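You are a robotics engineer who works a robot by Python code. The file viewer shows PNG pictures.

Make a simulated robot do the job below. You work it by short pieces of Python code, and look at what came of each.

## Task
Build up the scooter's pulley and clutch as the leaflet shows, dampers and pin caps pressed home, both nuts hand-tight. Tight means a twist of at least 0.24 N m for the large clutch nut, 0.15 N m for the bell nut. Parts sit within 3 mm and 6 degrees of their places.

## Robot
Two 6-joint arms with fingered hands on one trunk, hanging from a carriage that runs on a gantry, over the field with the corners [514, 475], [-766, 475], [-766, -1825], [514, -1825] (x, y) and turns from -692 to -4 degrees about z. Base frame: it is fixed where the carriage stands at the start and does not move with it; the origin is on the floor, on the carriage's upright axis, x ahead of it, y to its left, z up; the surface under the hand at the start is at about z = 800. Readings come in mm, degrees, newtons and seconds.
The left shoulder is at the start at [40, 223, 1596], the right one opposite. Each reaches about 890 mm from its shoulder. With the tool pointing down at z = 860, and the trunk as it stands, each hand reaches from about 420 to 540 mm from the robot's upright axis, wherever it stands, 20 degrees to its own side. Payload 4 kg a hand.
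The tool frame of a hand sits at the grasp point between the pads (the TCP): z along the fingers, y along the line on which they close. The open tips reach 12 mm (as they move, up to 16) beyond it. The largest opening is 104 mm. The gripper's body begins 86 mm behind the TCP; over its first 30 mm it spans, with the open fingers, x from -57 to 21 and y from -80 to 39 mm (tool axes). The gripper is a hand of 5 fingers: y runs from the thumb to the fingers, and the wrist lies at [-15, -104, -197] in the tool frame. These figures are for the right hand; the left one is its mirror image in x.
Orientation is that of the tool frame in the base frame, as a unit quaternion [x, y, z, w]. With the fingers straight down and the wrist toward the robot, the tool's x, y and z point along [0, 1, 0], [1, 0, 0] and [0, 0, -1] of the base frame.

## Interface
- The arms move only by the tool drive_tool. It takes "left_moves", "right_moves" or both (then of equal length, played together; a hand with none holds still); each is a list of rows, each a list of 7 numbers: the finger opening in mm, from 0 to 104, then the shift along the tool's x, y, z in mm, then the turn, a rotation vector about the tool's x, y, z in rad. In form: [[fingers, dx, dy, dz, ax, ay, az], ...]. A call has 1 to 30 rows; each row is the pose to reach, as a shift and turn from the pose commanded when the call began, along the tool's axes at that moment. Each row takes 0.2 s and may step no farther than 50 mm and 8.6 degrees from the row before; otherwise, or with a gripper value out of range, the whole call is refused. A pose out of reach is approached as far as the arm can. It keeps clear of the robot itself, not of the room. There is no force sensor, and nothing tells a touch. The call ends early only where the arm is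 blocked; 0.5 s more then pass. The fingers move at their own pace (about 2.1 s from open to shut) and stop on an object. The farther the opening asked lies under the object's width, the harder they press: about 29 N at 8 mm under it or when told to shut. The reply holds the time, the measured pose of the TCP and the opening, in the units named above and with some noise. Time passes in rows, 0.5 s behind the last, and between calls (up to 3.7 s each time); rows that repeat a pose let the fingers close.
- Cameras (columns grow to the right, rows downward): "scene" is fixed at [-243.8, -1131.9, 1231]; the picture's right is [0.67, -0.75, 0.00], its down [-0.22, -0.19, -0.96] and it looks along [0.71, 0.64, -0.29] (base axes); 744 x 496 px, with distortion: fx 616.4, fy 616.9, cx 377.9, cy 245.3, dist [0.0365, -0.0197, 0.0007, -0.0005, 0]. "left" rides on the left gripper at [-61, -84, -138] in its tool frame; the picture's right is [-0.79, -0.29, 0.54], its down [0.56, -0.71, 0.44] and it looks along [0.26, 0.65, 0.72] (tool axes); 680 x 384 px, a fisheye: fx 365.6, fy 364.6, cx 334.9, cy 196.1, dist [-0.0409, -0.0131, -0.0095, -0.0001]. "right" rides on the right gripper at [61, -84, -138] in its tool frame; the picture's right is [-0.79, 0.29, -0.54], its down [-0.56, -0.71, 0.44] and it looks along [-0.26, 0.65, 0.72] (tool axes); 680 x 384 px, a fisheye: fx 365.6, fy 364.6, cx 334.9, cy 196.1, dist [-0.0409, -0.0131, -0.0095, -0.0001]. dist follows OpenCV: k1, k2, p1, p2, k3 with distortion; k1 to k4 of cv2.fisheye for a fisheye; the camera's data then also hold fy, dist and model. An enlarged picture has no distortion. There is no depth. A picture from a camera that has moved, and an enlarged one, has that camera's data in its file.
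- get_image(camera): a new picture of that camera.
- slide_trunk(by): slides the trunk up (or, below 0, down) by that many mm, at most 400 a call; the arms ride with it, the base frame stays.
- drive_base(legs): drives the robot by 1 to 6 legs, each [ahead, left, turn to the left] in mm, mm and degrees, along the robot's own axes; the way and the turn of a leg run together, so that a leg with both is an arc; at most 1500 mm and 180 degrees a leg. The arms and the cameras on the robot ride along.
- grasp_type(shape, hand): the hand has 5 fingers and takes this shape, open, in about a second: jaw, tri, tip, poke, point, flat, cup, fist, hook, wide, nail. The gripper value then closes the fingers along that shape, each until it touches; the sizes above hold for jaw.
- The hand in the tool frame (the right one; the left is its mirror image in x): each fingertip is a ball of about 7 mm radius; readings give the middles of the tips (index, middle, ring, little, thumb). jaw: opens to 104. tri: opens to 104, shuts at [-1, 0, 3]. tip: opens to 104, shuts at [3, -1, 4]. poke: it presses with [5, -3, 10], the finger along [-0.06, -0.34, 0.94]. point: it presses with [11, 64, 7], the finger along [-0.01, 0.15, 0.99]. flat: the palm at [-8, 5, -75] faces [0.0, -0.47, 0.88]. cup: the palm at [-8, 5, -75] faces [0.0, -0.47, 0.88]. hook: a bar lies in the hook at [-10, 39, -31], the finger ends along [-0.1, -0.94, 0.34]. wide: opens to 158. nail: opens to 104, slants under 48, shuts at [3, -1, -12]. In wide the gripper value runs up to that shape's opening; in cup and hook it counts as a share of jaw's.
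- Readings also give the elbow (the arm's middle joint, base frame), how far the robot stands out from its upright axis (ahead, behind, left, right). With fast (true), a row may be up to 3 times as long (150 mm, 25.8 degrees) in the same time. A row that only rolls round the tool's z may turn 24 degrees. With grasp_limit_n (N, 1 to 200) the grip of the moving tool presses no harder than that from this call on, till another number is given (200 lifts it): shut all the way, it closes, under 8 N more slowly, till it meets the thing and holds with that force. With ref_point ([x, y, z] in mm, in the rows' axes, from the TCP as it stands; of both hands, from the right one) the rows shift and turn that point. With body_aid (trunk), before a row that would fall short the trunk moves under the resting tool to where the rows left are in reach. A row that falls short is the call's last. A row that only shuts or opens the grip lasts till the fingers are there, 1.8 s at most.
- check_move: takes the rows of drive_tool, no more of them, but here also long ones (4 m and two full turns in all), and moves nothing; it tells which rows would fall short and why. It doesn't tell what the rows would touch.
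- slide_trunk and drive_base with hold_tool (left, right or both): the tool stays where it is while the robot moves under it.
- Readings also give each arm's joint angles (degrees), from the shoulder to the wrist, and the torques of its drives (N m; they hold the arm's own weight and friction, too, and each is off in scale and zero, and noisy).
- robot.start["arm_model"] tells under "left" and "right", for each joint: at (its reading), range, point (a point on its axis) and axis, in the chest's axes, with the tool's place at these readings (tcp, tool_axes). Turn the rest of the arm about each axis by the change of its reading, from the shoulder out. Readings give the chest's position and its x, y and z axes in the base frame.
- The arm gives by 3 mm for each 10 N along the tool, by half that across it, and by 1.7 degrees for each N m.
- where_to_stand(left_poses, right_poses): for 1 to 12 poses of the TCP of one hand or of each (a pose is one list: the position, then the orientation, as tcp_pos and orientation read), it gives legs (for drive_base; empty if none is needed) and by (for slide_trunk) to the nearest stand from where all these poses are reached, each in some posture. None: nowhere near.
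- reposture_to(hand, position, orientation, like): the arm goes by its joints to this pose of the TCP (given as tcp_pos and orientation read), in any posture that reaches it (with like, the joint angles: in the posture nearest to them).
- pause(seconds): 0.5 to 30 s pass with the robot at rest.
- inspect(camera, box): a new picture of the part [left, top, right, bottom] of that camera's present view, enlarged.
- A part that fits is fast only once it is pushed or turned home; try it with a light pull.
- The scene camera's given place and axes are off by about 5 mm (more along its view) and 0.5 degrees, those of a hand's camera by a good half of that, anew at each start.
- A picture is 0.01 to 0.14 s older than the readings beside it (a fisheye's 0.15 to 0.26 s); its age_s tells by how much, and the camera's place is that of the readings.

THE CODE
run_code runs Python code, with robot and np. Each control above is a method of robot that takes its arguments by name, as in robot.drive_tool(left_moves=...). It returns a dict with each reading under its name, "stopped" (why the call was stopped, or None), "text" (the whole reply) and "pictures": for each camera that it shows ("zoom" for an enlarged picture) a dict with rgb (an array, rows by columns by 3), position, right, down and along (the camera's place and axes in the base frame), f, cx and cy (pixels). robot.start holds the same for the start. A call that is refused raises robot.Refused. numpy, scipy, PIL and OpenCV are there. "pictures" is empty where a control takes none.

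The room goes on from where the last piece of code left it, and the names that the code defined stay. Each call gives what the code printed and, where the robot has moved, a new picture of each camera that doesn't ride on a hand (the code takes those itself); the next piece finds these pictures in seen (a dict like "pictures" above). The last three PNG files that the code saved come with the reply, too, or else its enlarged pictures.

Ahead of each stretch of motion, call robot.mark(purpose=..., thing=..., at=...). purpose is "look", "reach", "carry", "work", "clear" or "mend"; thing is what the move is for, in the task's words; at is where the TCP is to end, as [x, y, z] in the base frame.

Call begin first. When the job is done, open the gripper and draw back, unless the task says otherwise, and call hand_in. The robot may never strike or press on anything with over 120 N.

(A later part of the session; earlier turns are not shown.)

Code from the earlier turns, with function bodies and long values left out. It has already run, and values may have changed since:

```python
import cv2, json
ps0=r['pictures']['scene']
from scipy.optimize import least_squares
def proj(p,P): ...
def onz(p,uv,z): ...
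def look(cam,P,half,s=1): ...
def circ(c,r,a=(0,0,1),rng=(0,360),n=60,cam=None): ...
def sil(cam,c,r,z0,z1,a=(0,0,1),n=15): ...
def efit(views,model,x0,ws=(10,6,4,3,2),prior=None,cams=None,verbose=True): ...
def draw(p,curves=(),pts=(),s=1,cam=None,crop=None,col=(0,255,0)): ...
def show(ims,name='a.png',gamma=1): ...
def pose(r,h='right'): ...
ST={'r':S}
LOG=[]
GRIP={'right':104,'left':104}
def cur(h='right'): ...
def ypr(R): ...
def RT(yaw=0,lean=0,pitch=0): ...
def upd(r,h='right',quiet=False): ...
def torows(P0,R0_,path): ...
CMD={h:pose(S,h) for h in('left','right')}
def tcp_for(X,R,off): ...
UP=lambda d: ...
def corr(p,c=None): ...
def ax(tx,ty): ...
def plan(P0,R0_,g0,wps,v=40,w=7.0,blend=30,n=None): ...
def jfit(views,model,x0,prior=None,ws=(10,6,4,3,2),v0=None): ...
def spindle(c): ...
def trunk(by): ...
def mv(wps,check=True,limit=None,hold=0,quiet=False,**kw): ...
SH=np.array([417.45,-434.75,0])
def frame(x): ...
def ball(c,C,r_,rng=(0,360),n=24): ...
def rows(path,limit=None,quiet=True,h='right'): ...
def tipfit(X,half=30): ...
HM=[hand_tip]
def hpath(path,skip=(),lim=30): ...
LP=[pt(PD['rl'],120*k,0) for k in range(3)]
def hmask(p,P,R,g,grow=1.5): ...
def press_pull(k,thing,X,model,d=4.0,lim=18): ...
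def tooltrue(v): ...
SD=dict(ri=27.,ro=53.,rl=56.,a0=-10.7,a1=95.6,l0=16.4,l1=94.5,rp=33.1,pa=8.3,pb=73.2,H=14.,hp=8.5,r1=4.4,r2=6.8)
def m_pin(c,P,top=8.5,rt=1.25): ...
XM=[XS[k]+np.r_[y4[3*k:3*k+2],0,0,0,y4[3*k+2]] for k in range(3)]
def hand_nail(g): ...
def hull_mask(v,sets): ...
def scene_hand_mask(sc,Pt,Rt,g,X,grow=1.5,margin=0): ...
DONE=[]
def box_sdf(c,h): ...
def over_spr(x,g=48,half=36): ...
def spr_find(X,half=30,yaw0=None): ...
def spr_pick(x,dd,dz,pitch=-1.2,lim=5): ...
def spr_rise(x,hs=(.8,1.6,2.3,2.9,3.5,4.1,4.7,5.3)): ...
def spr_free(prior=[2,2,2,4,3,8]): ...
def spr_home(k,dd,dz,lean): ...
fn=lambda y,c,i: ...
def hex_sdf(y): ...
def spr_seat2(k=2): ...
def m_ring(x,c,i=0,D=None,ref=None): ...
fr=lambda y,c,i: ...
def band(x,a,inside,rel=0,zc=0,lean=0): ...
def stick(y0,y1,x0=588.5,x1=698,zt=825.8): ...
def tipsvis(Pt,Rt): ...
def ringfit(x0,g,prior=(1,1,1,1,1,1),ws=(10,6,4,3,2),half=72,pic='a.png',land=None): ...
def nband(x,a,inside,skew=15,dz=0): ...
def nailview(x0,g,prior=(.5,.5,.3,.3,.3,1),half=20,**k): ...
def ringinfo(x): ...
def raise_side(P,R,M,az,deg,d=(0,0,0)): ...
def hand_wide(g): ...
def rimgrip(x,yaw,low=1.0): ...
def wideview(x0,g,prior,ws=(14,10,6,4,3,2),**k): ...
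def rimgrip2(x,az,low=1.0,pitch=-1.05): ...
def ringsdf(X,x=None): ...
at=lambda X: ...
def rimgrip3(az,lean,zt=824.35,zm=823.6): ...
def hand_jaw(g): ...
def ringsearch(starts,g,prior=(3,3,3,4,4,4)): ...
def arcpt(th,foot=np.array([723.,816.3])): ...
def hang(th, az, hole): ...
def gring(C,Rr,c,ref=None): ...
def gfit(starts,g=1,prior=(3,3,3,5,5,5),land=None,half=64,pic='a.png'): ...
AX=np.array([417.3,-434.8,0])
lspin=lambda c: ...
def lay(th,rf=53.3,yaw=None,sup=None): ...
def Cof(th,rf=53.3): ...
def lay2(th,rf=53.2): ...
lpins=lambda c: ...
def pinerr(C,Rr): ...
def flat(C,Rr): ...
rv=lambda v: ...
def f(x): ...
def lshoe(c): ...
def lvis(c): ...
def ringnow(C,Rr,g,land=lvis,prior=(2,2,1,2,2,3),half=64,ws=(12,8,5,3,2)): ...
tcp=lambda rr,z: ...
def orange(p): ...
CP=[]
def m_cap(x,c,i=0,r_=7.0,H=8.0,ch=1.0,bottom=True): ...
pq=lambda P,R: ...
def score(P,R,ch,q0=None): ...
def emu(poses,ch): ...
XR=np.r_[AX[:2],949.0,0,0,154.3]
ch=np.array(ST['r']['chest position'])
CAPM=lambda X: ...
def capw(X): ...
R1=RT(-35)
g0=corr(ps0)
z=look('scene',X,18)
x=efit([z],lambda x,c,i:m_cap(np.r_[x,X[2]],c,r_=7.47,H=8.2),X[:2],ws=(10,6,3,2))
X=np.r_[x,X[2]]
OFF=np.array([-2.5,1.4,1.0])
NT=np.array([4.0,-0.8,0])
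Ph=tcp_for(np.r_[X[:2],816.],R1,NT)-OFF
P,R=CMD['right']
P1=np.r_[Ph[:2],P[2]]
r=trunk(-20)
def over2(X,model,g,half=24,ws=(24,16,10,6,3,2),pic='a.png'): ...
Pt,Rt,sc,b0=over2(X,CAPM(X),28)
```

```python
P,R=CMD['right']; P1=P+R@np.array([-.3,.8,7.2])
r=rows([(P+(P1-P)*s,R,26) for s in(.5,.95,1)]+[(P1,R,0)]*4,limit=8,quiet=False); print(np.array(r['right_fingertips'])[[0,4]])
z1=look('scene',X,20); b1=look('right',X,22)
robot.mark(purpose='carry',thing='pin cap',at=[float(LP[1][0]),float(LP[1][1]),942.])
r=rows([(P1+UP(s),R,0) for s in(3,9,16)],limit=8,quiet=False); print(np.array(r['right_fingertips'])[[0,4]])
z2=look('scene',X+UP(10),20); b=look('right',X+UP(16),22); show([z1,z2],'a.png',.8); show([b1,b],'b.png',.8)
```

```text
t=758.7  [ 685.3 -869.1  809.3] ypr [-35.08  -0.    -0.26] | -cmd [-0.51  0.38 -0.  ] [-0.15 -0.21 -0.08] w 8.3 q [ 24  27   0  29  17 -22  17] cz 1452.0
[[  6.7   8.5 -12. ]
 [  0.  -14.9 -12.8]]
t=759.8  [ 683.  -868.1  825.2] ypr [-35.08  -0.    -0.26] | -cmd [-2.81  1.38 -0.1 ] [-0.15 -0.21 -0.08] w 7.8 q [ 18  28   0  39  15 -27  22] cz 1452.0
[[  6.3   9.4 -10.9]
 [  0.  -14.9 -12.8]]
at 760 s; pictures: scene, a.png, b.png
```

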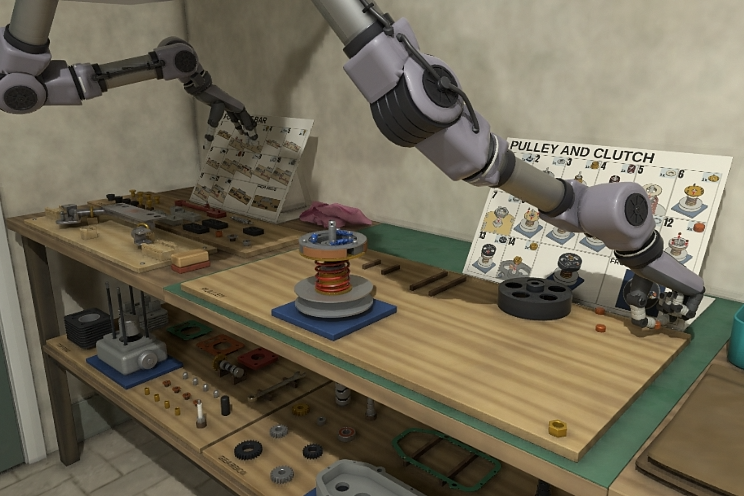

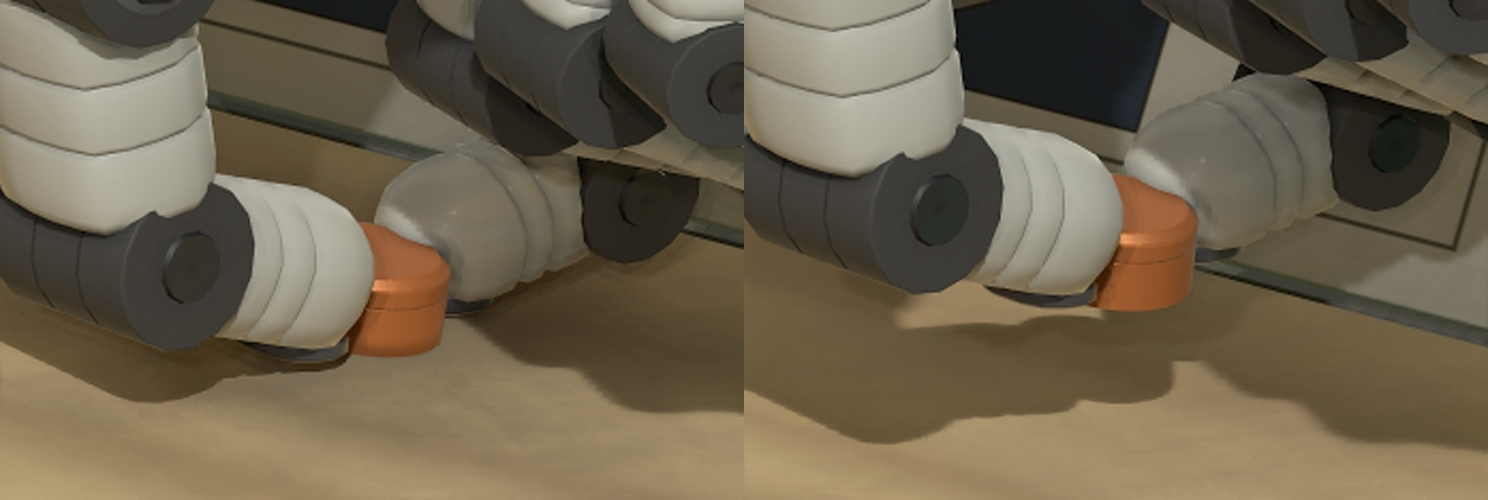

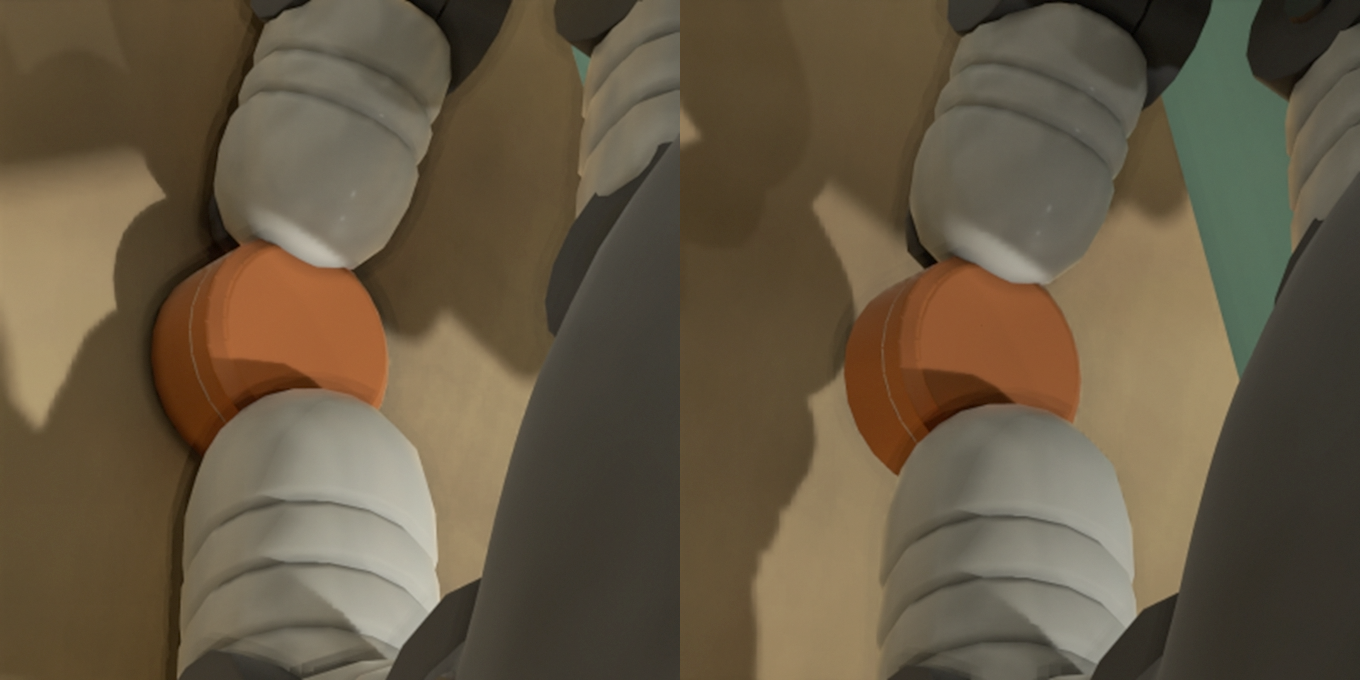

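```python
def capfit(x0,g=8,land=None,half=22,prior=(1.5,1.5,1.5,4,4),ws=(12,8,5,3,2),wide=None,pic='a.png'):
    x0=np.array(x0,float); sc=look('scene',x0[:3]+UP(-6),half); b=look('right',x0[:3]+UP(-4),half+4 if wide is None else wide); b['vp']=np.zeros(6); P,R=cur()
    for v in(sc,b):
        I=v['rgb'].astype(float); v['om']=((I[...,0]>1.5*I[...,1])&(I[...,0]>45))
        wh=(I.min(2)>0.72*I.max(2))&(I.max(2)>60)
    b['mask']=hmask(b,P,R,g,.3); sc['mask']=scene_hand_mask(sc,P+OFF,R,g,x0[:3],.5,6)
    mdl=lambda x,c,i:m_cap(x,c,r_=7.47,H=8.2)+(land(c) if land else [])
    x=jfit([sc,b],mdl,x0,prior=prior,ws=ws); Pt,Rt=tooltrue(b); A=ax(*x[3:5]); B=x[:3]-8.2*A
    print('true-cmd',Pt-CMD['right'][0],'top in tool',Rt.T@(x[:3]-Pt),'axis in tool',Rt.T@A,'bottom',B)
    show([draw(v,mdl(x,corr(v),i)) for i,v in enumerate((sc,b))],pic,.75); return x,Pt,Rt
OFF=Pt-P; P,R=CMD['right']; x,Pt,Rt=capfit(np.r_[P+OFF+R@np.array([3.8,-2,-13.8]),0,0])
```

```text
fit [ 683.66 -863.46  839.41   -3.09    0.42    0.      0.     -0.      0.68   -0.36    1.48] ['43% in, med 0.45', '50% in, med 0.34']
true-cmd [-2.41  1.61  0.87] top in tool [  3.75  -2.26 -13.25] axis in tool [-0.03 -0.04 -1.  ] bottom [ 684.1  -863.52  831.22]
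at 760 s; pictures: a.png
```

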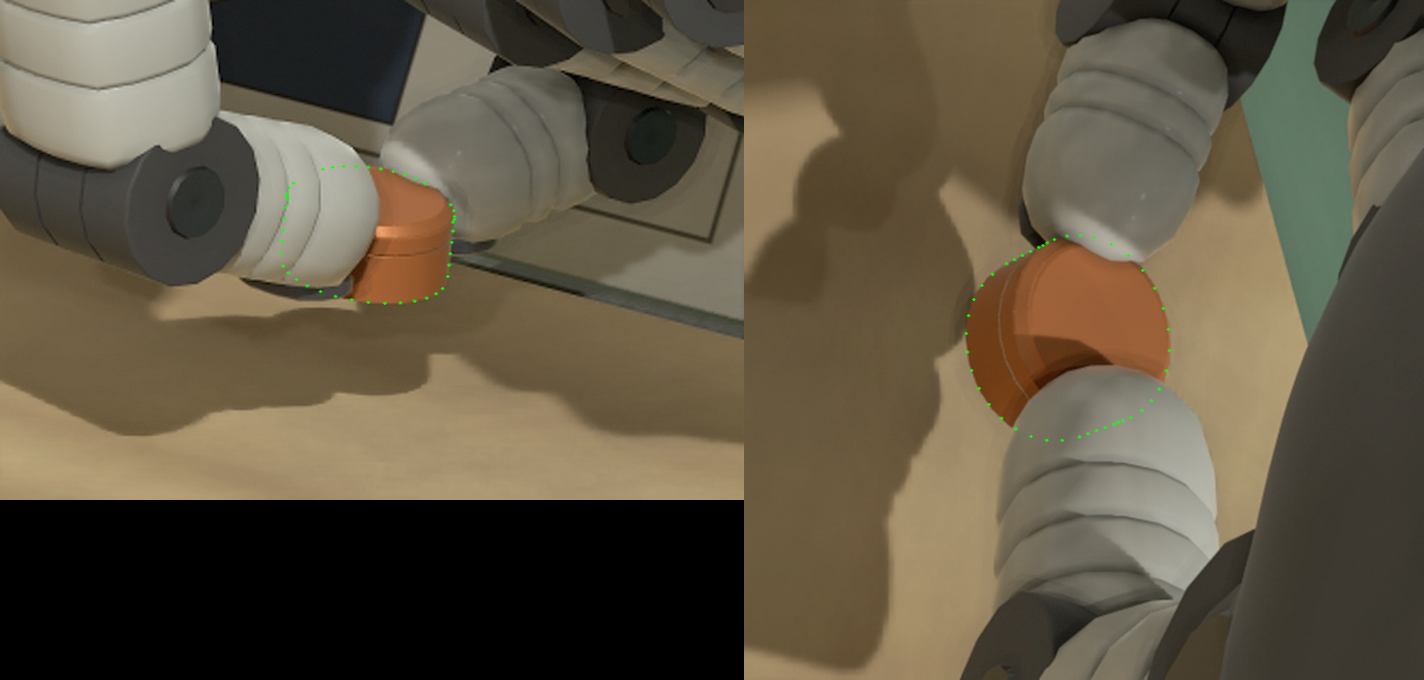

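```python
CT=Rt.T@(x[:3]-Pt); CA=Rt.T@ax(*x[3:5]); CB=CT-8.2*CA
P,R=CMD['right']; k=1; R1=RT(6,0,0); OFF=np.array([-1,0.5,1.0])
Ph=tcp_for(np.r_[LP[k][:2],959.5],R1,CB)-OFF
wps=[(P+np.array([-25,35,50]),RT(-32),0,35),(Ph+np.array([45,-70,22]),RT(0),0,45),(Ph+UP(8),R1,0,25),(Ph,R1,0,10)]
path=plan(P,R,0,wps,blend=45); print(len(path),hpath(path))
ch=np.array(ST['r']['chest position']); print([score(p,r_,ch)[1].round() for p,r_,g in path[-6:]])
robot.mark(purpose='carry',thing='pin cap',at=[float(v) for v in Ph+UP(-10)])
r=mv(wps,blend=45,limit=8)
```

```text
16 {'board': 28.6, 'plate': 7.4, 'cnut': 29.4, 'pins': 7.3, 'dp1': 22.4, 's1': 9.9, 's0': 17.2, 'b1': 25.3, 'ring': 10.6, 'b0': 9.4}
[array([-43.,   7.,   0., 136.,   2., -56.,   4.]), array([-44.,  -0.,   0., 137.,   2., -56.,  -4.]), array([-46.,  -6.,   0., 137.,   2., -55., -11.]), array([-47., -12.,   0., 137.,   3., -54., -18.]), array([-47., -12.,   0., 136.,   3., -53., -18.]), array([-47., -12.,   0., 136.,   3., -53., -18.])]
Traceback (most recent call last):
  File "code436", line 9, in <module>
    r=mv(wps,blend=45,limit=8)
  File "code49", line 7, in mv
    if not t.startswith('every row'): raise Stop(t[:500])
                                      ^^^^^^^^^^^^^^^^^^^
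Stop: right hand would fall short: row 14, 15, 16, 17 (row 14: the arm would meet the robot's body; short by 14.0 mm and 1.0 degrees; the last pose is in reach with the trunk moved by 100.0 mm; with body_aid the robot looks for a place from which the rows are in reach)
right fingertips at the last pose, as now bent (base frame): [[431.0, -476.0, 964.0], [420.0, -494.0, 1011.0], [420.0, -512.0, 1019.0], [420.0, -528.0, 1024.0], [408.0, -486.0, 966.0]]
at 760 s; pictures: scene
```

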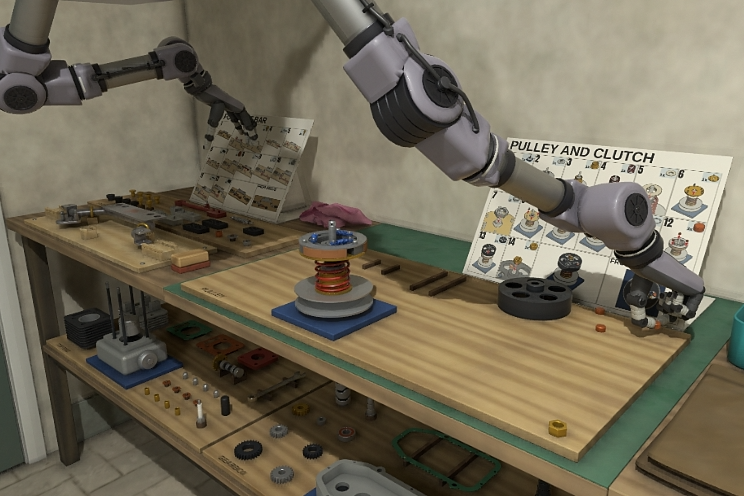

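```python
for k,ys in((1,(12,16,20,25)),(2,(85,95,102)),(0,(70,80))):
  for y in ys:
    R1=RT(y); Ph=tcp_for(np.r_[LP[k][:2],959.5],R1,CB)-OFF
    wps=[(P+np.array([-25,35,50]),RT(-30),0,35),(Ph+np.array([45,-70,20]),RT(y-5),0,45),(Ph+UP(7),R1,0,25),(Ph,R1,0,10),(Ph+UP(-13),R1,0,10)]
    path=plan(P,R,0,wps,blend=45)
    print(k,y,hpath([(Ph+OFF+UP(-10.6),R1,8)],lim=6,skip=('pins','plate')),hpath([(Ph+OFF+UP(-10.6),R1,20)],lim=6,skip=('pins','plate')),robot.check_move(right_moves=torows(P,R,path[::1+len(path)//30]))['text'][:120])
```

```text
1 12 {'s1': 2.4, 'ring': 1.0, 'b0': 1.3} {'s1': 3.3, 'ring': 1.0, 'b0': 5.0} every row is in reach
right fingertips at the last pose, as now bent (base frame): [[430.0, -475.0, 951.0], [422.0, -494
1 16 {'s1': 1.5, 'ring': 1.0, 'b0': 0.6} {'s1': 3.3, 'ring': 1.0, 'b0': 4.1} every row is in reach
right fingertips at the last pose, as now bent (base frame): [[430.0, -475.0, 951.0], [423.0, -494
1 20 {'s1': 0.7, 'ring': 1.0, 'b0': -0.1} {'s1': 3.3, 'ring': 1.0, 'b0': 3.2} every row is in reach
right fingertips at the last pose, as now bent (base frame): [[429.0, -474.0, 951.0], [424.0, -494
1 25 {'s1': -0.3, 'ring': 1.0, 'b0': -1.0} {'s1': 3.3, 'ring': 1.0, 'b0': 2.1} every row is in reach
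right fingertips at the last pose, as now bent (base frame): [[429.0, -473.0, 951.0], [425.0, -494
2 85 {'s1': 2.7, 's2': 3.3, 'b1': 1.8, 'ring': 1.0} {'s1': 1.8, 's2': 3.4, 'b1': 1.7, 'ring': 1.4} every row is in reach
right fingertips at the last pose, as now bent (base frame): [[453.0, -396.0, 951.0], [469.0, -409
2 95 {'s1': 4.9, 's2': 3.3, 'b1': 4.3, 'ring': 1.0} {'s1': 4.8, 's2': 3.3, 'b1': 4.3, 'ring': 1.0} every row is in reach
right fingertips at the last pose, as now bent (base frame): [[451.0, -396.0, 951.0], [469.0, -407
2 102 {'s2': 3.3, 'ring': 1.0} {'s1': 5.1, 's2': 3.3, 'ring': 1.0} every row is in reach
right fingertips at the last pose, as now bent (base frame): [[450.0, -397.0, 951.0], [469.0, -405
0 70 {'spindle': 4.2, 's0': 1.4, 'ring': 1.0, 'b2': 0.6} {'spindle': 4.2, 's0': 3.7, 's2': 5.3, 'ring': 1.1, 'b2': 3.3} every row is in reach
right fingertips at the last pose, as now bent (base frame): [[375.0, -402.0, 951.0], [387.0, -419
0 80 {'spindle': 4.6, 's0': -0.2, 'ring': 1.0, 'b2': -0.8} {'spindle': 4.6, 's0': 2.2, 'ring': 1.4, 'b2': 1.2} every row is in reach
right fingertips at the last pose, as now bent (base frame): [[373.0, -402.0, 951.0], [388.0, -417
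at 760 s; pictures: scene
```

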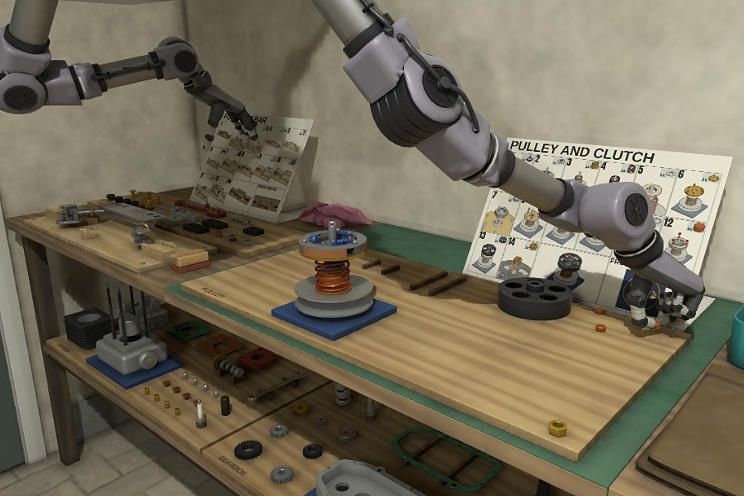

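```python
k=1; R1=RT(12); Ph=tcp_for(np.r_[LP[k][:2],959.5],R1,CB)-OFF
wps=[(P+np.array([-25,35,50]),RT(-30),0,35),(Ph+np.array([45,-70,20]),RT(7),0,45),(Ph+UP(7),R1,0,25),(Ph,R1,0,10)]
robot.mark(purpose='carry',thing='pin cap',at=[float(v) for v in Ph+UP(-10)])
r=mv(wps,blend=45,limit=8)
def lring(c):
    if np.linalg.norm(c['position']-SH-UP(950))>500: return []
    o=m_ring(XR,c)[3:]+spindle(c)+sil(c,SH,6,950,968)
    for j in range(3):
        pt=frame(XM[j])[2]
        for a in(SD['pa'],SD['pb']): o+=m_pin(c,pt(SD['rp'],a))
        if j not in DONE: o+=sil(c,LP[j],3.98,17,19.3,n=4)
    return o
DONE=set()
P,R=CMD['right']; A=R@CA; x,Pt,Rt=capfit(np.r_[P+OFF+R@CT,np.degrees(A[:2])],land=lring,wide=60); print('off pin',(x[:3]-8.2*ax(*x[3:5])-LP[k])[:2])
```

```text
t=763.3  [ 423.4 -483.8  951.6] ypr [11.86 -0.09 -0.07] | -cmd [-1.    1.89 -1.84] [-0.07 -0.09 -0.14] w 6.1 q [-47  -8   0 137   7 -55 -22] cz 1452.0
fit [ 420.81 -482.88  967.68   -1.17   -0.34    0.      0.01    0.01    1.03   -0.84    0.54] ['9% in, med 0.23', '49% in, med 0.39']
true-cmd [-2.81  0.78  0.46] top in tool [  2.14  -0.27 -13.78] axis in tool [-0.   -0.02 -1.  ] bottom [ 420.98 -482.83  959.48]
off pin [ 0.27 -1.12]
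at 763 s; pictures: scene, a.png
```

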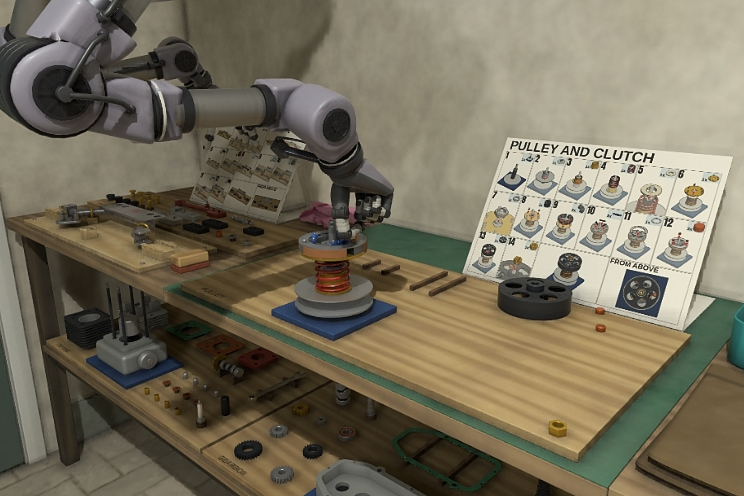

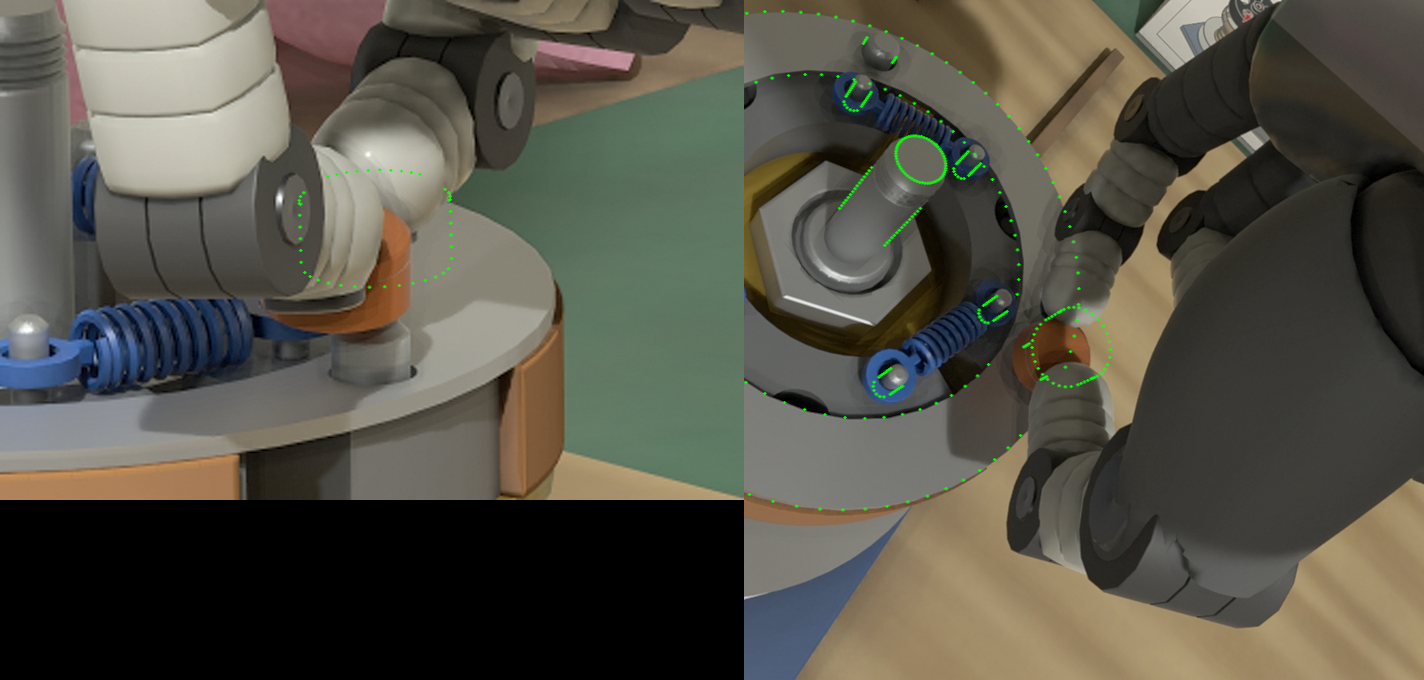

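```python
print(np.array(ST['r']['right_fingertips'])[[0,4]])
Xc=np.r_[LP[k][:2],958.]
sc=look('scene',Xc,14); w=look('right',Xc,60); w['vp']=np.zeros(6); w['mask']=hmask(w,*cur(),8,.3); jfit([w],lambda x,c,i:lring(c),[0.],ws=(12,8,5,3,2)); b=look('right',Xc,16)
for kk in('position','right','down','along','vp'): b[kk]=b[kk] if kk!='vp' else w['vp']
Pt,Rt=tooltrue(w); print(Pt,Pt-CMD['right'][0])
show([sc,b],'a.png',.7)
```

```text
[[  7.1   8.3 -10.5]
 [  0.5 -14.9 -12.1]]
fit [ 0.    0.    0.01  0.    1.   -1.08  0.39] ['48% in, med 0.34']
[ 421.53 -484.97  954.12] [-2.87  0.73  0.69]
at 763 s; pictures: a.png
```

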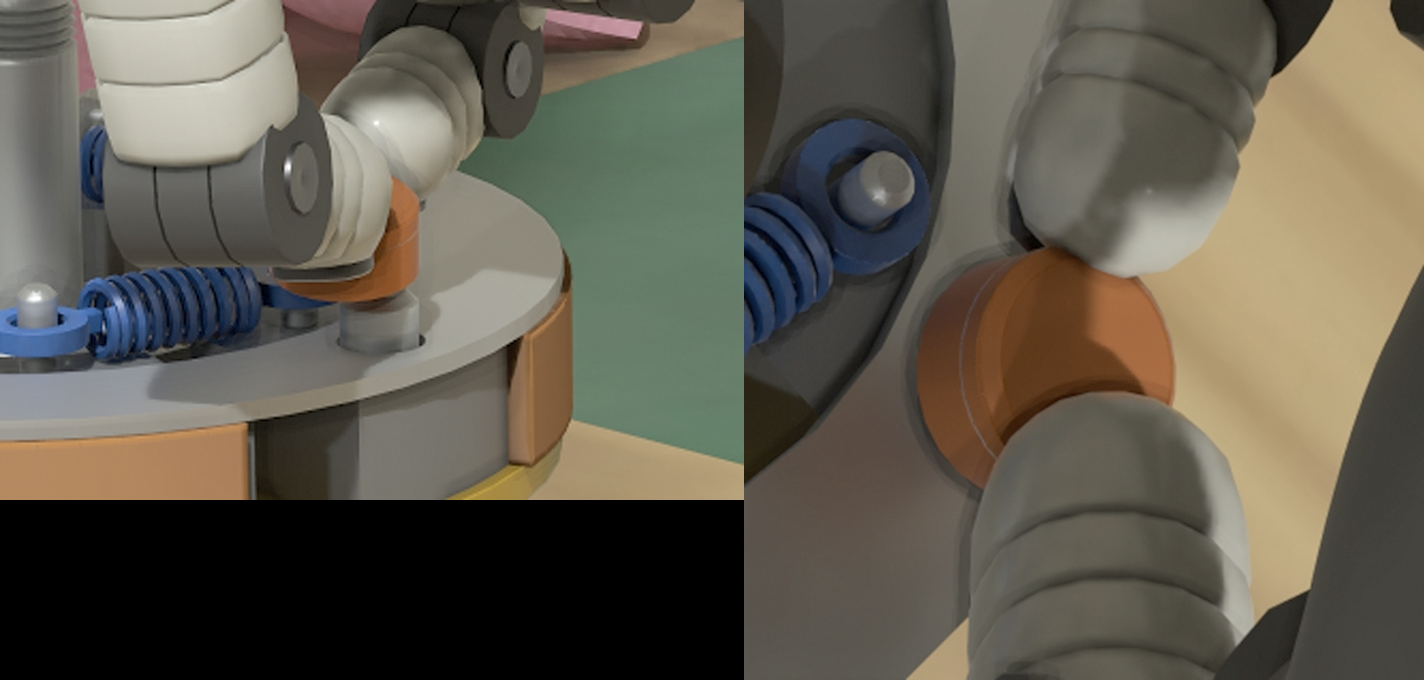

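```python
from scipy.spatial import ConvexHull
def ocont(v,X):
    I=cv2.GaussianBlur(v['rgb'].astype(np.float32),(0,0),.8); s=(I[...,0]-I[...,1])/(I[...,0]+I[...,1]+8)
    m=(s>0.19).astype(np.uint8); m=cv2.morphologyEx(m,cv2.MORPH_OPEN,np.ones((3,3),np.uint8)); m=cv2.morphologyEx(m,cv2.MORPH_CLOSE,np.ones((5,5),np.uint8))
    n,l,st,cen=cv2.connectedComponentsWithStats(m); u=proj(corr(v),X)[0]; f=v['f']/np.linalg.norm(X-v['position'])
    ks=[j for j in range(1,n) if st[j,4]>60 and np.linalg.norm(cen[j]-u)<11*f]
    cs,_=cv2.findContours(np.isin(l,ks).astype(np.uint8),cv2.RETR_EXTERNAL,cv2.CHAIN_APPROX_NONE); return np.vstack([c[::3,0] for c in cs]).astype(float),f
def caphull(x,c):
    A=ax(*x[3:5]); C=np.array(x[:3]); U=proj(c,np.vstack([circ(C,6.5,A,n=48),circ(C-A*1.0,7.47,A,n=48),circ(C-A*7.8,7.47,A,n=48),circ(C-A*8.2,7.1,A,n=48)])); return ConvexHull(U)
def silfit(vs,x0,prior=(3,3,3,4,4),pic='a.png'):
    x0=np.array(x0,float); D=[ocont(v,x0[:3]+UP(-4)) for v in vs]; cs=[corr(v) for v in vs]; x=x0.copy()
    def dist(x,i): E=caphull(x,cs[i]).equations; return ((D[i][0]@E[:,:2].T+E[:,2]).max(1)+.5)/D[i][1]
    for kk in(1.,.5,.25,.12):
        def f(x):
            o=[]
            for i in range(len(vs)):
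                d=dist(x,i); o.append(np.where(d>0,np.sqrt(np.log1p((d/kk/2)**2))*2*kk,-kk*np.abs(d)/np.sqrt(d*d+kk*kk)))
            return np.concatenate(o+[(x-x0)/np.array(prior)*.5])
        x=least_squares(f,x).x
    print('cap',x,[round(np.mean(abs(dist(x,i))<.2),2) for i in range(len(vs))])
    out=[]
    for v,c,d in zip(vs,cs,D):
        I=v['rgb'].copy(); h=caphull(x,c); cv2.polylines(I,[h.points[h.vertices].astype(np.int32)],True,(0,255,0),1)
        for p in d[0]: cv2.circle(I,(int(p[0]),int(p[1])),1,(0,0,255),-1)
        out.append(I)
    show(out,pic,.7); return x
x=silfit([sc,b],np.r_[419.5,-481,963.5,0,0]); A=ax(*x[3:5]); B=x[:3]-8.2*A; print('bottom',B,'off pin',(B-LP[k])[:2],'top in tool',Rt.T@(x[:3]-Pt))
```

```text
cap [ 418.34 -481.75  963.65   -6.15   -1.45] [np.float64(0.23), np.float64(0.55)]
bottom [ 419.22 -481.55  955.5 ] off pin [-1.5   0.17] top in tool [ 3.76 -2.44 -9.54]
at 763 s; pictures: a.png
```

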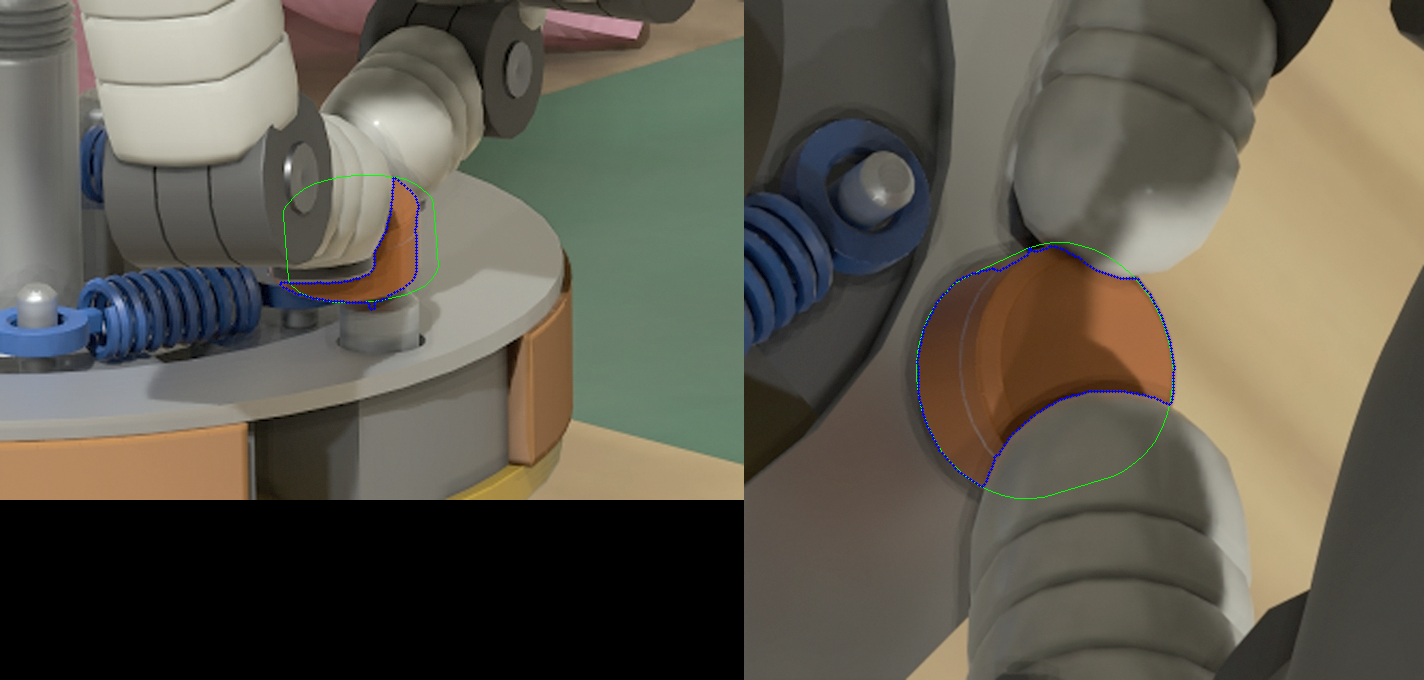

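```python
def capview(k,x0,pic='a.png',prior=(3,3,3,4,4)):
    Xc=np.array(x0[:3])+UP(-5)
    sc=look('scene',Xc,14); w=look('right',Xc*.6+.4*(AX+UP(950)),62); w['vp']=np.zeros(6); w['mask']=hmask(w,*cur(),8,.3); jfit([w],lambda x,c,i:lring(c),[0.],ws=(14,10,6,4,3,2)); b=look('right',Xc,16)
    for kk in('position','right','down','along','vp'): b[kk]=w[kk]
    Pt,Rt=tooltrue(w); x=silfit([sc,b],x0,prior,pic); A=ax(*x[3:5]); B=x[:3]-8.2*A
    print('true-cmd',Pt-CMD['right'][0],'bottom',B,'off pin',(B-LP[k])[:2],'top in tool',Rt.T@(x[:3]-Pt)); show(draw(w,lring(corr(w))),'b.png',.8); return x,Pt,Rt
x,Pt,Rt=capview(1,np.r_[418.5,-480,963.5,0,0])
```

```text
fit [ 0.    0.    0.01  0.01  1.12 -0.88  0.31] ['64% in, med 0.49']
cap [ 418.01 -481.66  963.71   -5.78   -1.96] [np.float64(0.23), np.float64(0.55)]
true-cmd [-3.1   0.82  0.54] bottom [ 418.84 -481.38  955.55] off pin [-1.88  0.33] top in tool [ 3.82 -2.53 -9.74]
at 763 s; pictures: a.png, b.png
```

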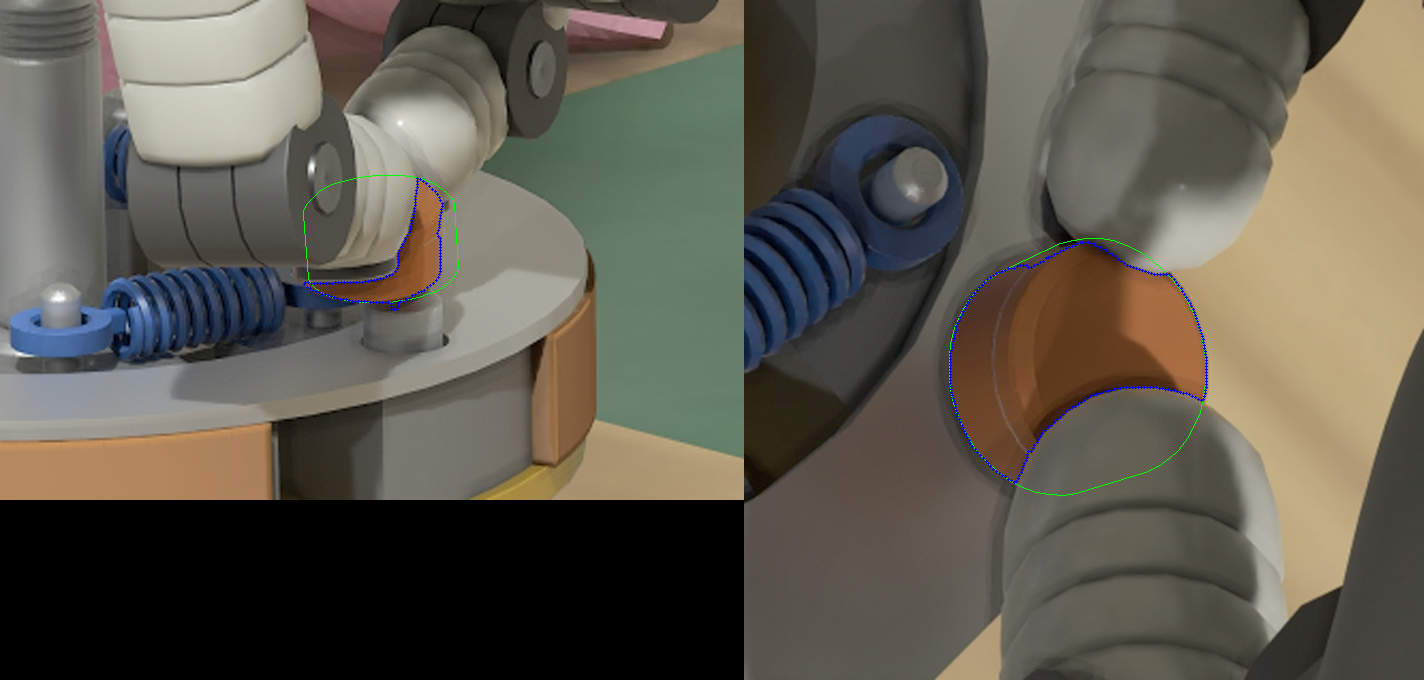

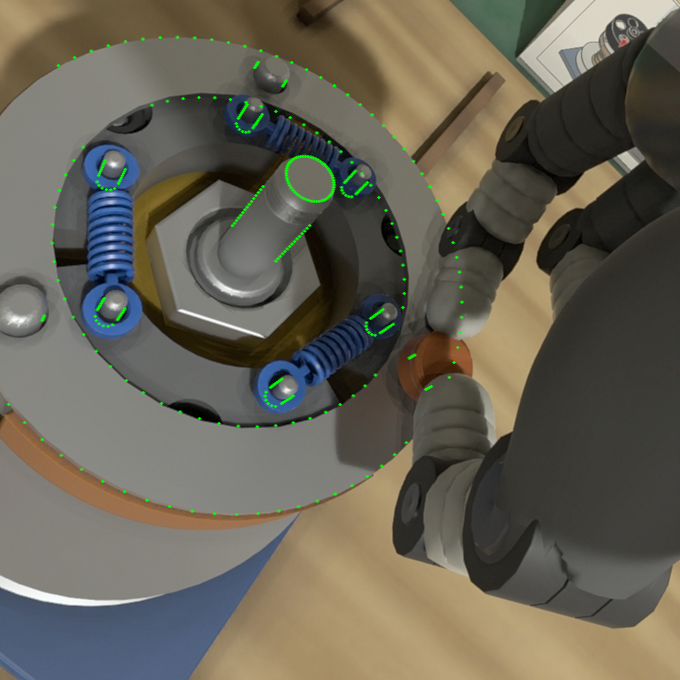

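```python
P,R=CMD['right']; P1=P+np.array([3.8,-1.4,0])
r=rows([(P+(P1-P)*.8,R,0),(P1,R,0)],limit=8,quiet=False); print(np.array(r['right_fingertips'])[[0,4]])
x,Pt,Rt=capview(1,np.r_[421,-481.7,963.5,0,0],prior=(3,3,3,2,2))
z=look('scene',np.r_[LP[1][:2],956],11); show(draw(z,sil(corr(z),LP[1],3.98,16,19,n=8)+sil(corr(z),LP[1],7.47,22,30,n=8)+[circ(np.r_[LP[1][:2],955.],7.47)]),'c.png',.7)
```

```text
t=763.9  [ 425.7 -483.8  953.1] ypr [11.86 -0.09 -0.07] | -cmd [-2.5   3.29 -0.34] [-0.07 -0.09 -0.14] w 6.1 q [-46  -8   0 136   7 -55 -22] cz 1452.0
[[  7.1   8.3 -10.5]
 [  0.5 -14.9 -12.1]]
fit [0.   0.   0.   0.01 0.51 0.09 1.53] ['65% in, med 0.41']
cap [ 421.37 -481.8   963.75   -2.32   -1.2 ] [np.float64(0.31), np.float64(0.51)]
true-cmd [-3.16  1.67 -0.54] bottom [ 421.7  -481.63  955.56] off pin [0.99 0.08] top in tool [  4.32  -2.83 -10.85]
at 764 s; pictures: scene, a.png, b.png, c.png
```

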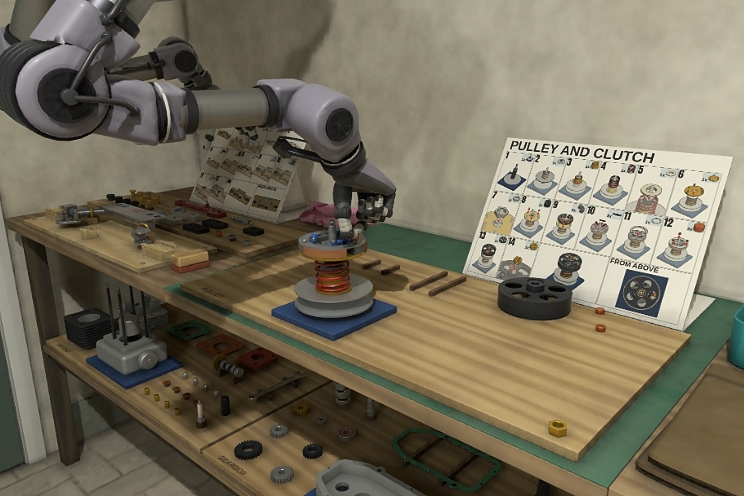

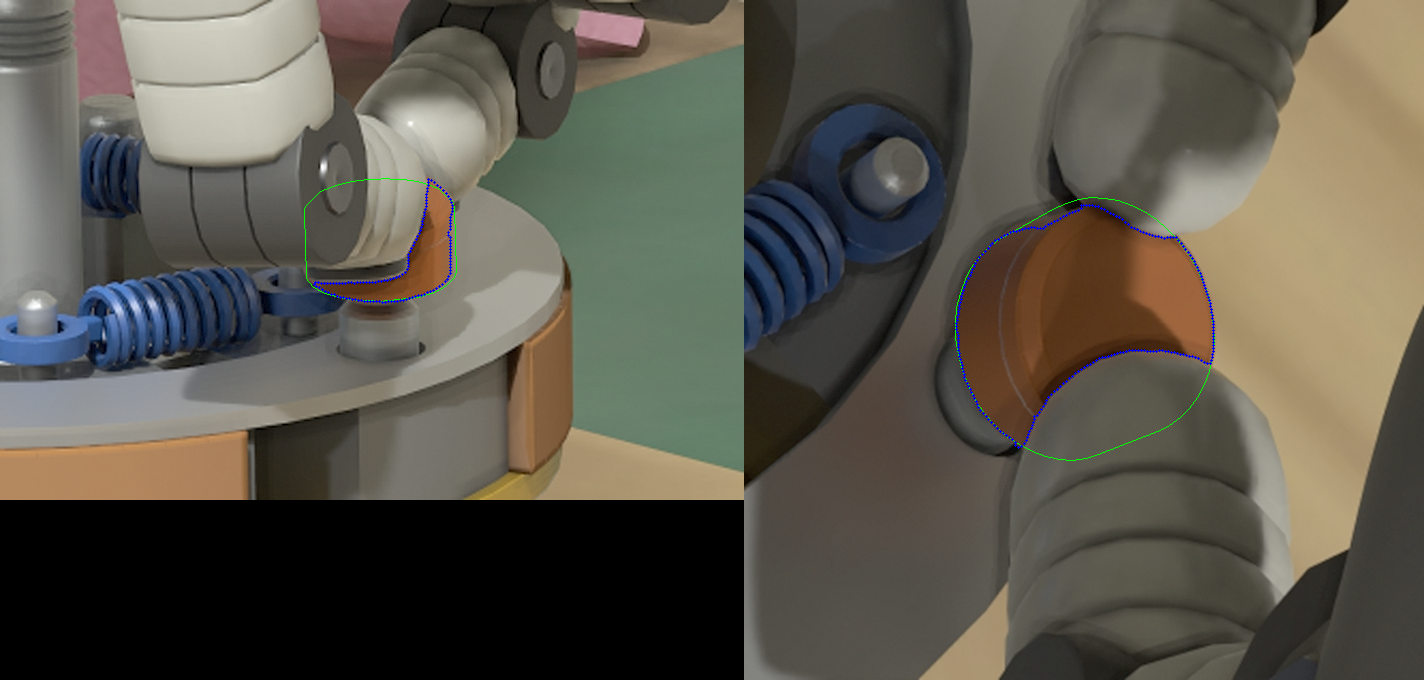

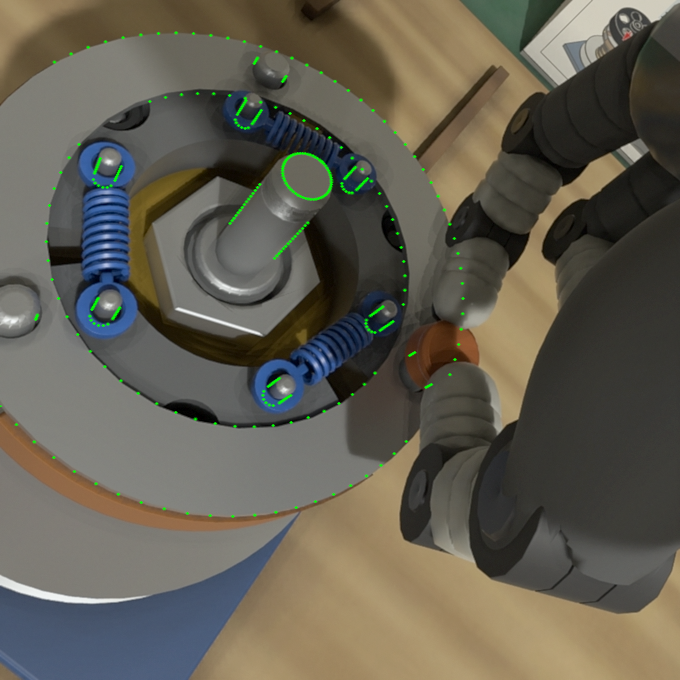

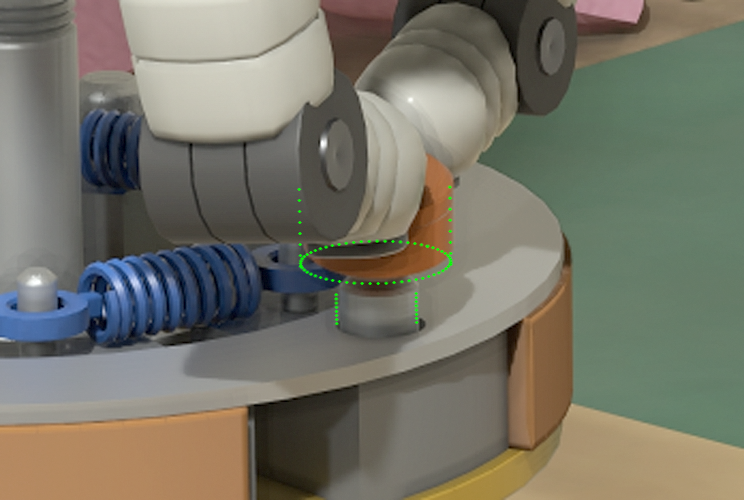

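```python
P,R=CMD['right']; P1=P+np.array([0,-.2,-5.5])
robot.mark(purpose='carry',thing='pin cap',at=[float(v) for v in P1])
r=rows([(P+(P1-P)*s,R,0) for s in(.3,.55,.8,1)],limit=8,quiet=False); print(np.array(r['right_fingertips'])[[0,4]])
x,Pt,Rt=capview(1,np.r_[421,-481.7,958.3,0,0],prior=(3,3,3,2,2))
z=look('scene',np.r_[LP[1][:2],954],11); show(draw(z,sil(corr(z),LP[1],7.47,17,24,n=8)+[circ(np.r_[LP[1][:2],949.],7.47)]),'b.png',.7)
```

```text
t=764.9  [ 425.7 -484.9  949.1] ypr [11.86  0.    0.  ] | -cmd [-2.5   2.39  1.16] [ 0.    0.   -0.14] w 6.1 q [-46  -8   0 136   8 -54 -22] cz 1452.0
[[  7.1   8.3 -10.5]
 [  0.5 -14.9 -12.1]]
fit [ 0.    0.    0.    0.01 -0.13 -1.18  0.13] ['65% in, med 0.44']
cap [ 421.94 -482.29  959.09   -3.94   -0.49] [np.float64(0.28), np.float64(0.5)]
true-cmd [-3.28  1.73  1.7 ] bottom [ 422.5  -482.22  950.91] off pin [ 1.79 -0.5 ] top in tool [ 3.84 -2.23 -9.45]
at 765 s; pictures: scene, a.png, b.png
```

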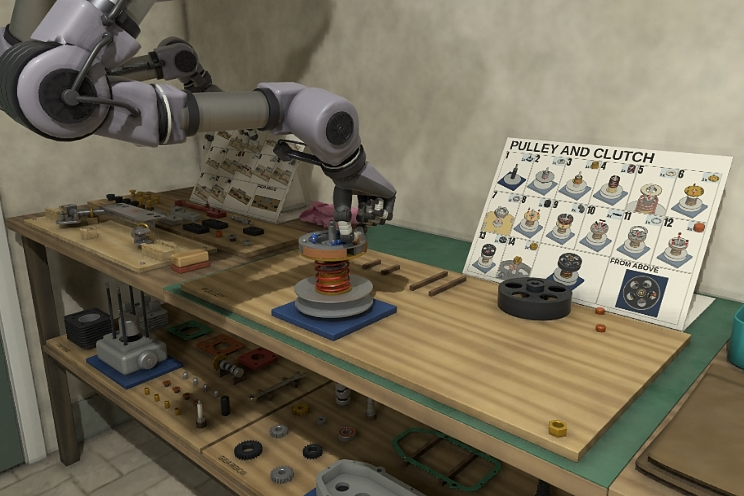

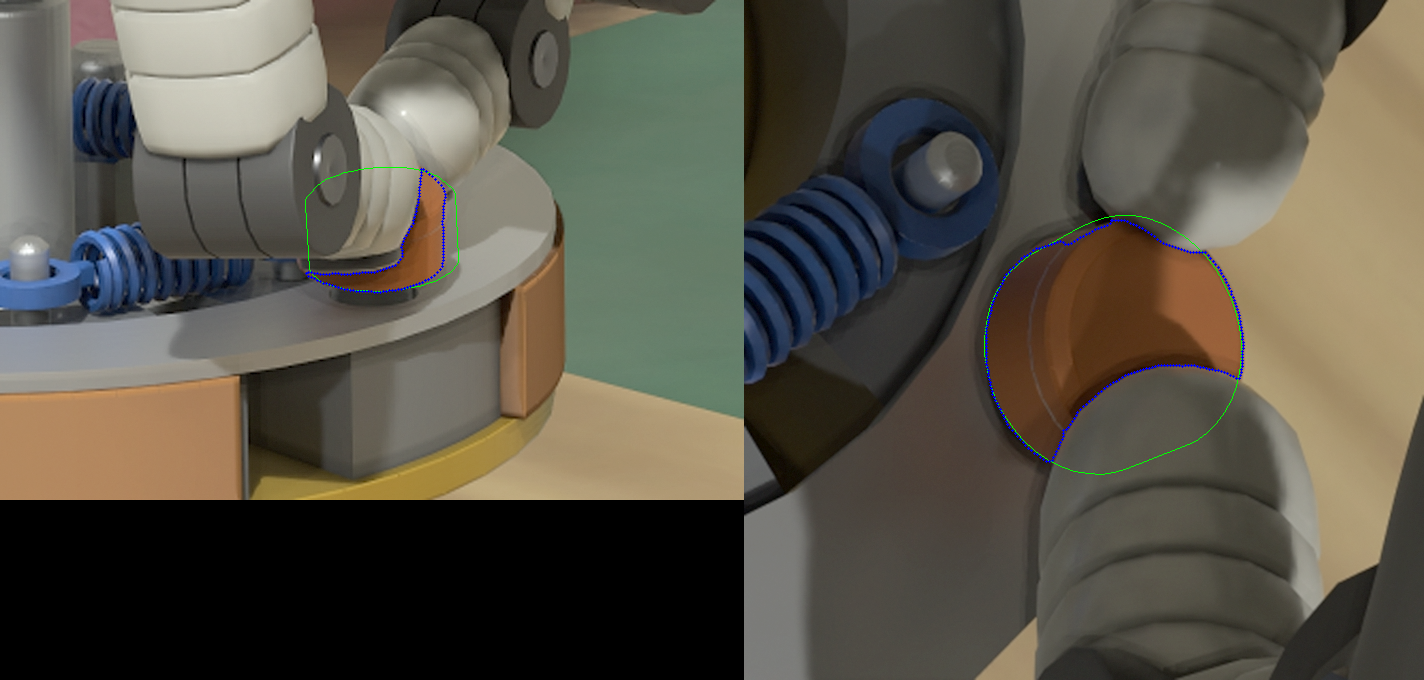

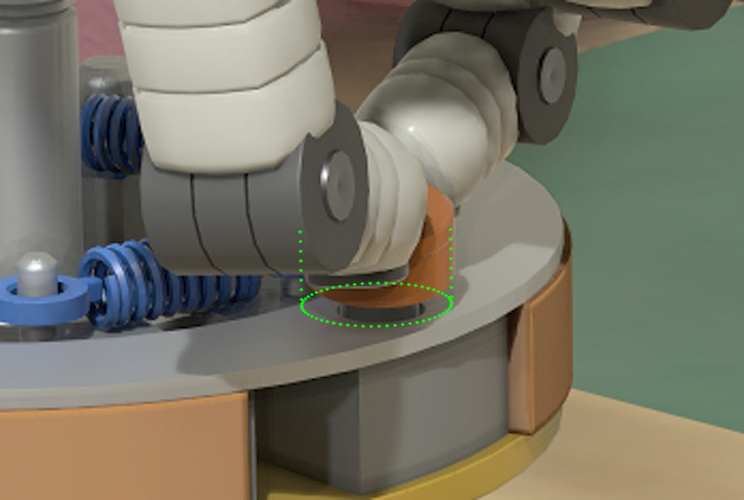

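```python
XC=lambda k,z=957.2:np.r_[LP[k][:2],z]
r=press_pull(1,'pin cap',XC(1,953),lambda c:[circ(XC(1,949.),7.47)]+sil(c,LP[1],7.47,17,24,n=6),d=5.5,lim=20)
```

```text
t=766.4  [ 426.5 -485.   946.7] ypr [11.77 -0.02 -0.16] | -cmd [-1.7   2.29  4.26] [ 0.02 -0.16 -0.23] w 6.0 q [-46  -8   0 135   8 -54 -22] cz 1452.1
[  7.1   8.3 -10.5  -0.4 -14.8 -13. ] [-3.07, 0.39, -0.21, 5.47, -0.83, 0.46, -0.17]
t=768.3  [ 426.8 -486.1  949.7] ypr [11.77 -0.02 -0.16] | -cmd [-1.4   1.19  0.26] [ 0.02 -0.16 -0.23] w 5.6 q [-46  -8   0 136   8 -54 -22] cz 1452.0
[  6.7   6.2 -11.2   0.  -14.9 -11.6] [-2.95, -0.6, -0.05, 7.67, -0.71, 0.62, -0.11]
at 768 s; pictures: scene, a.png
```

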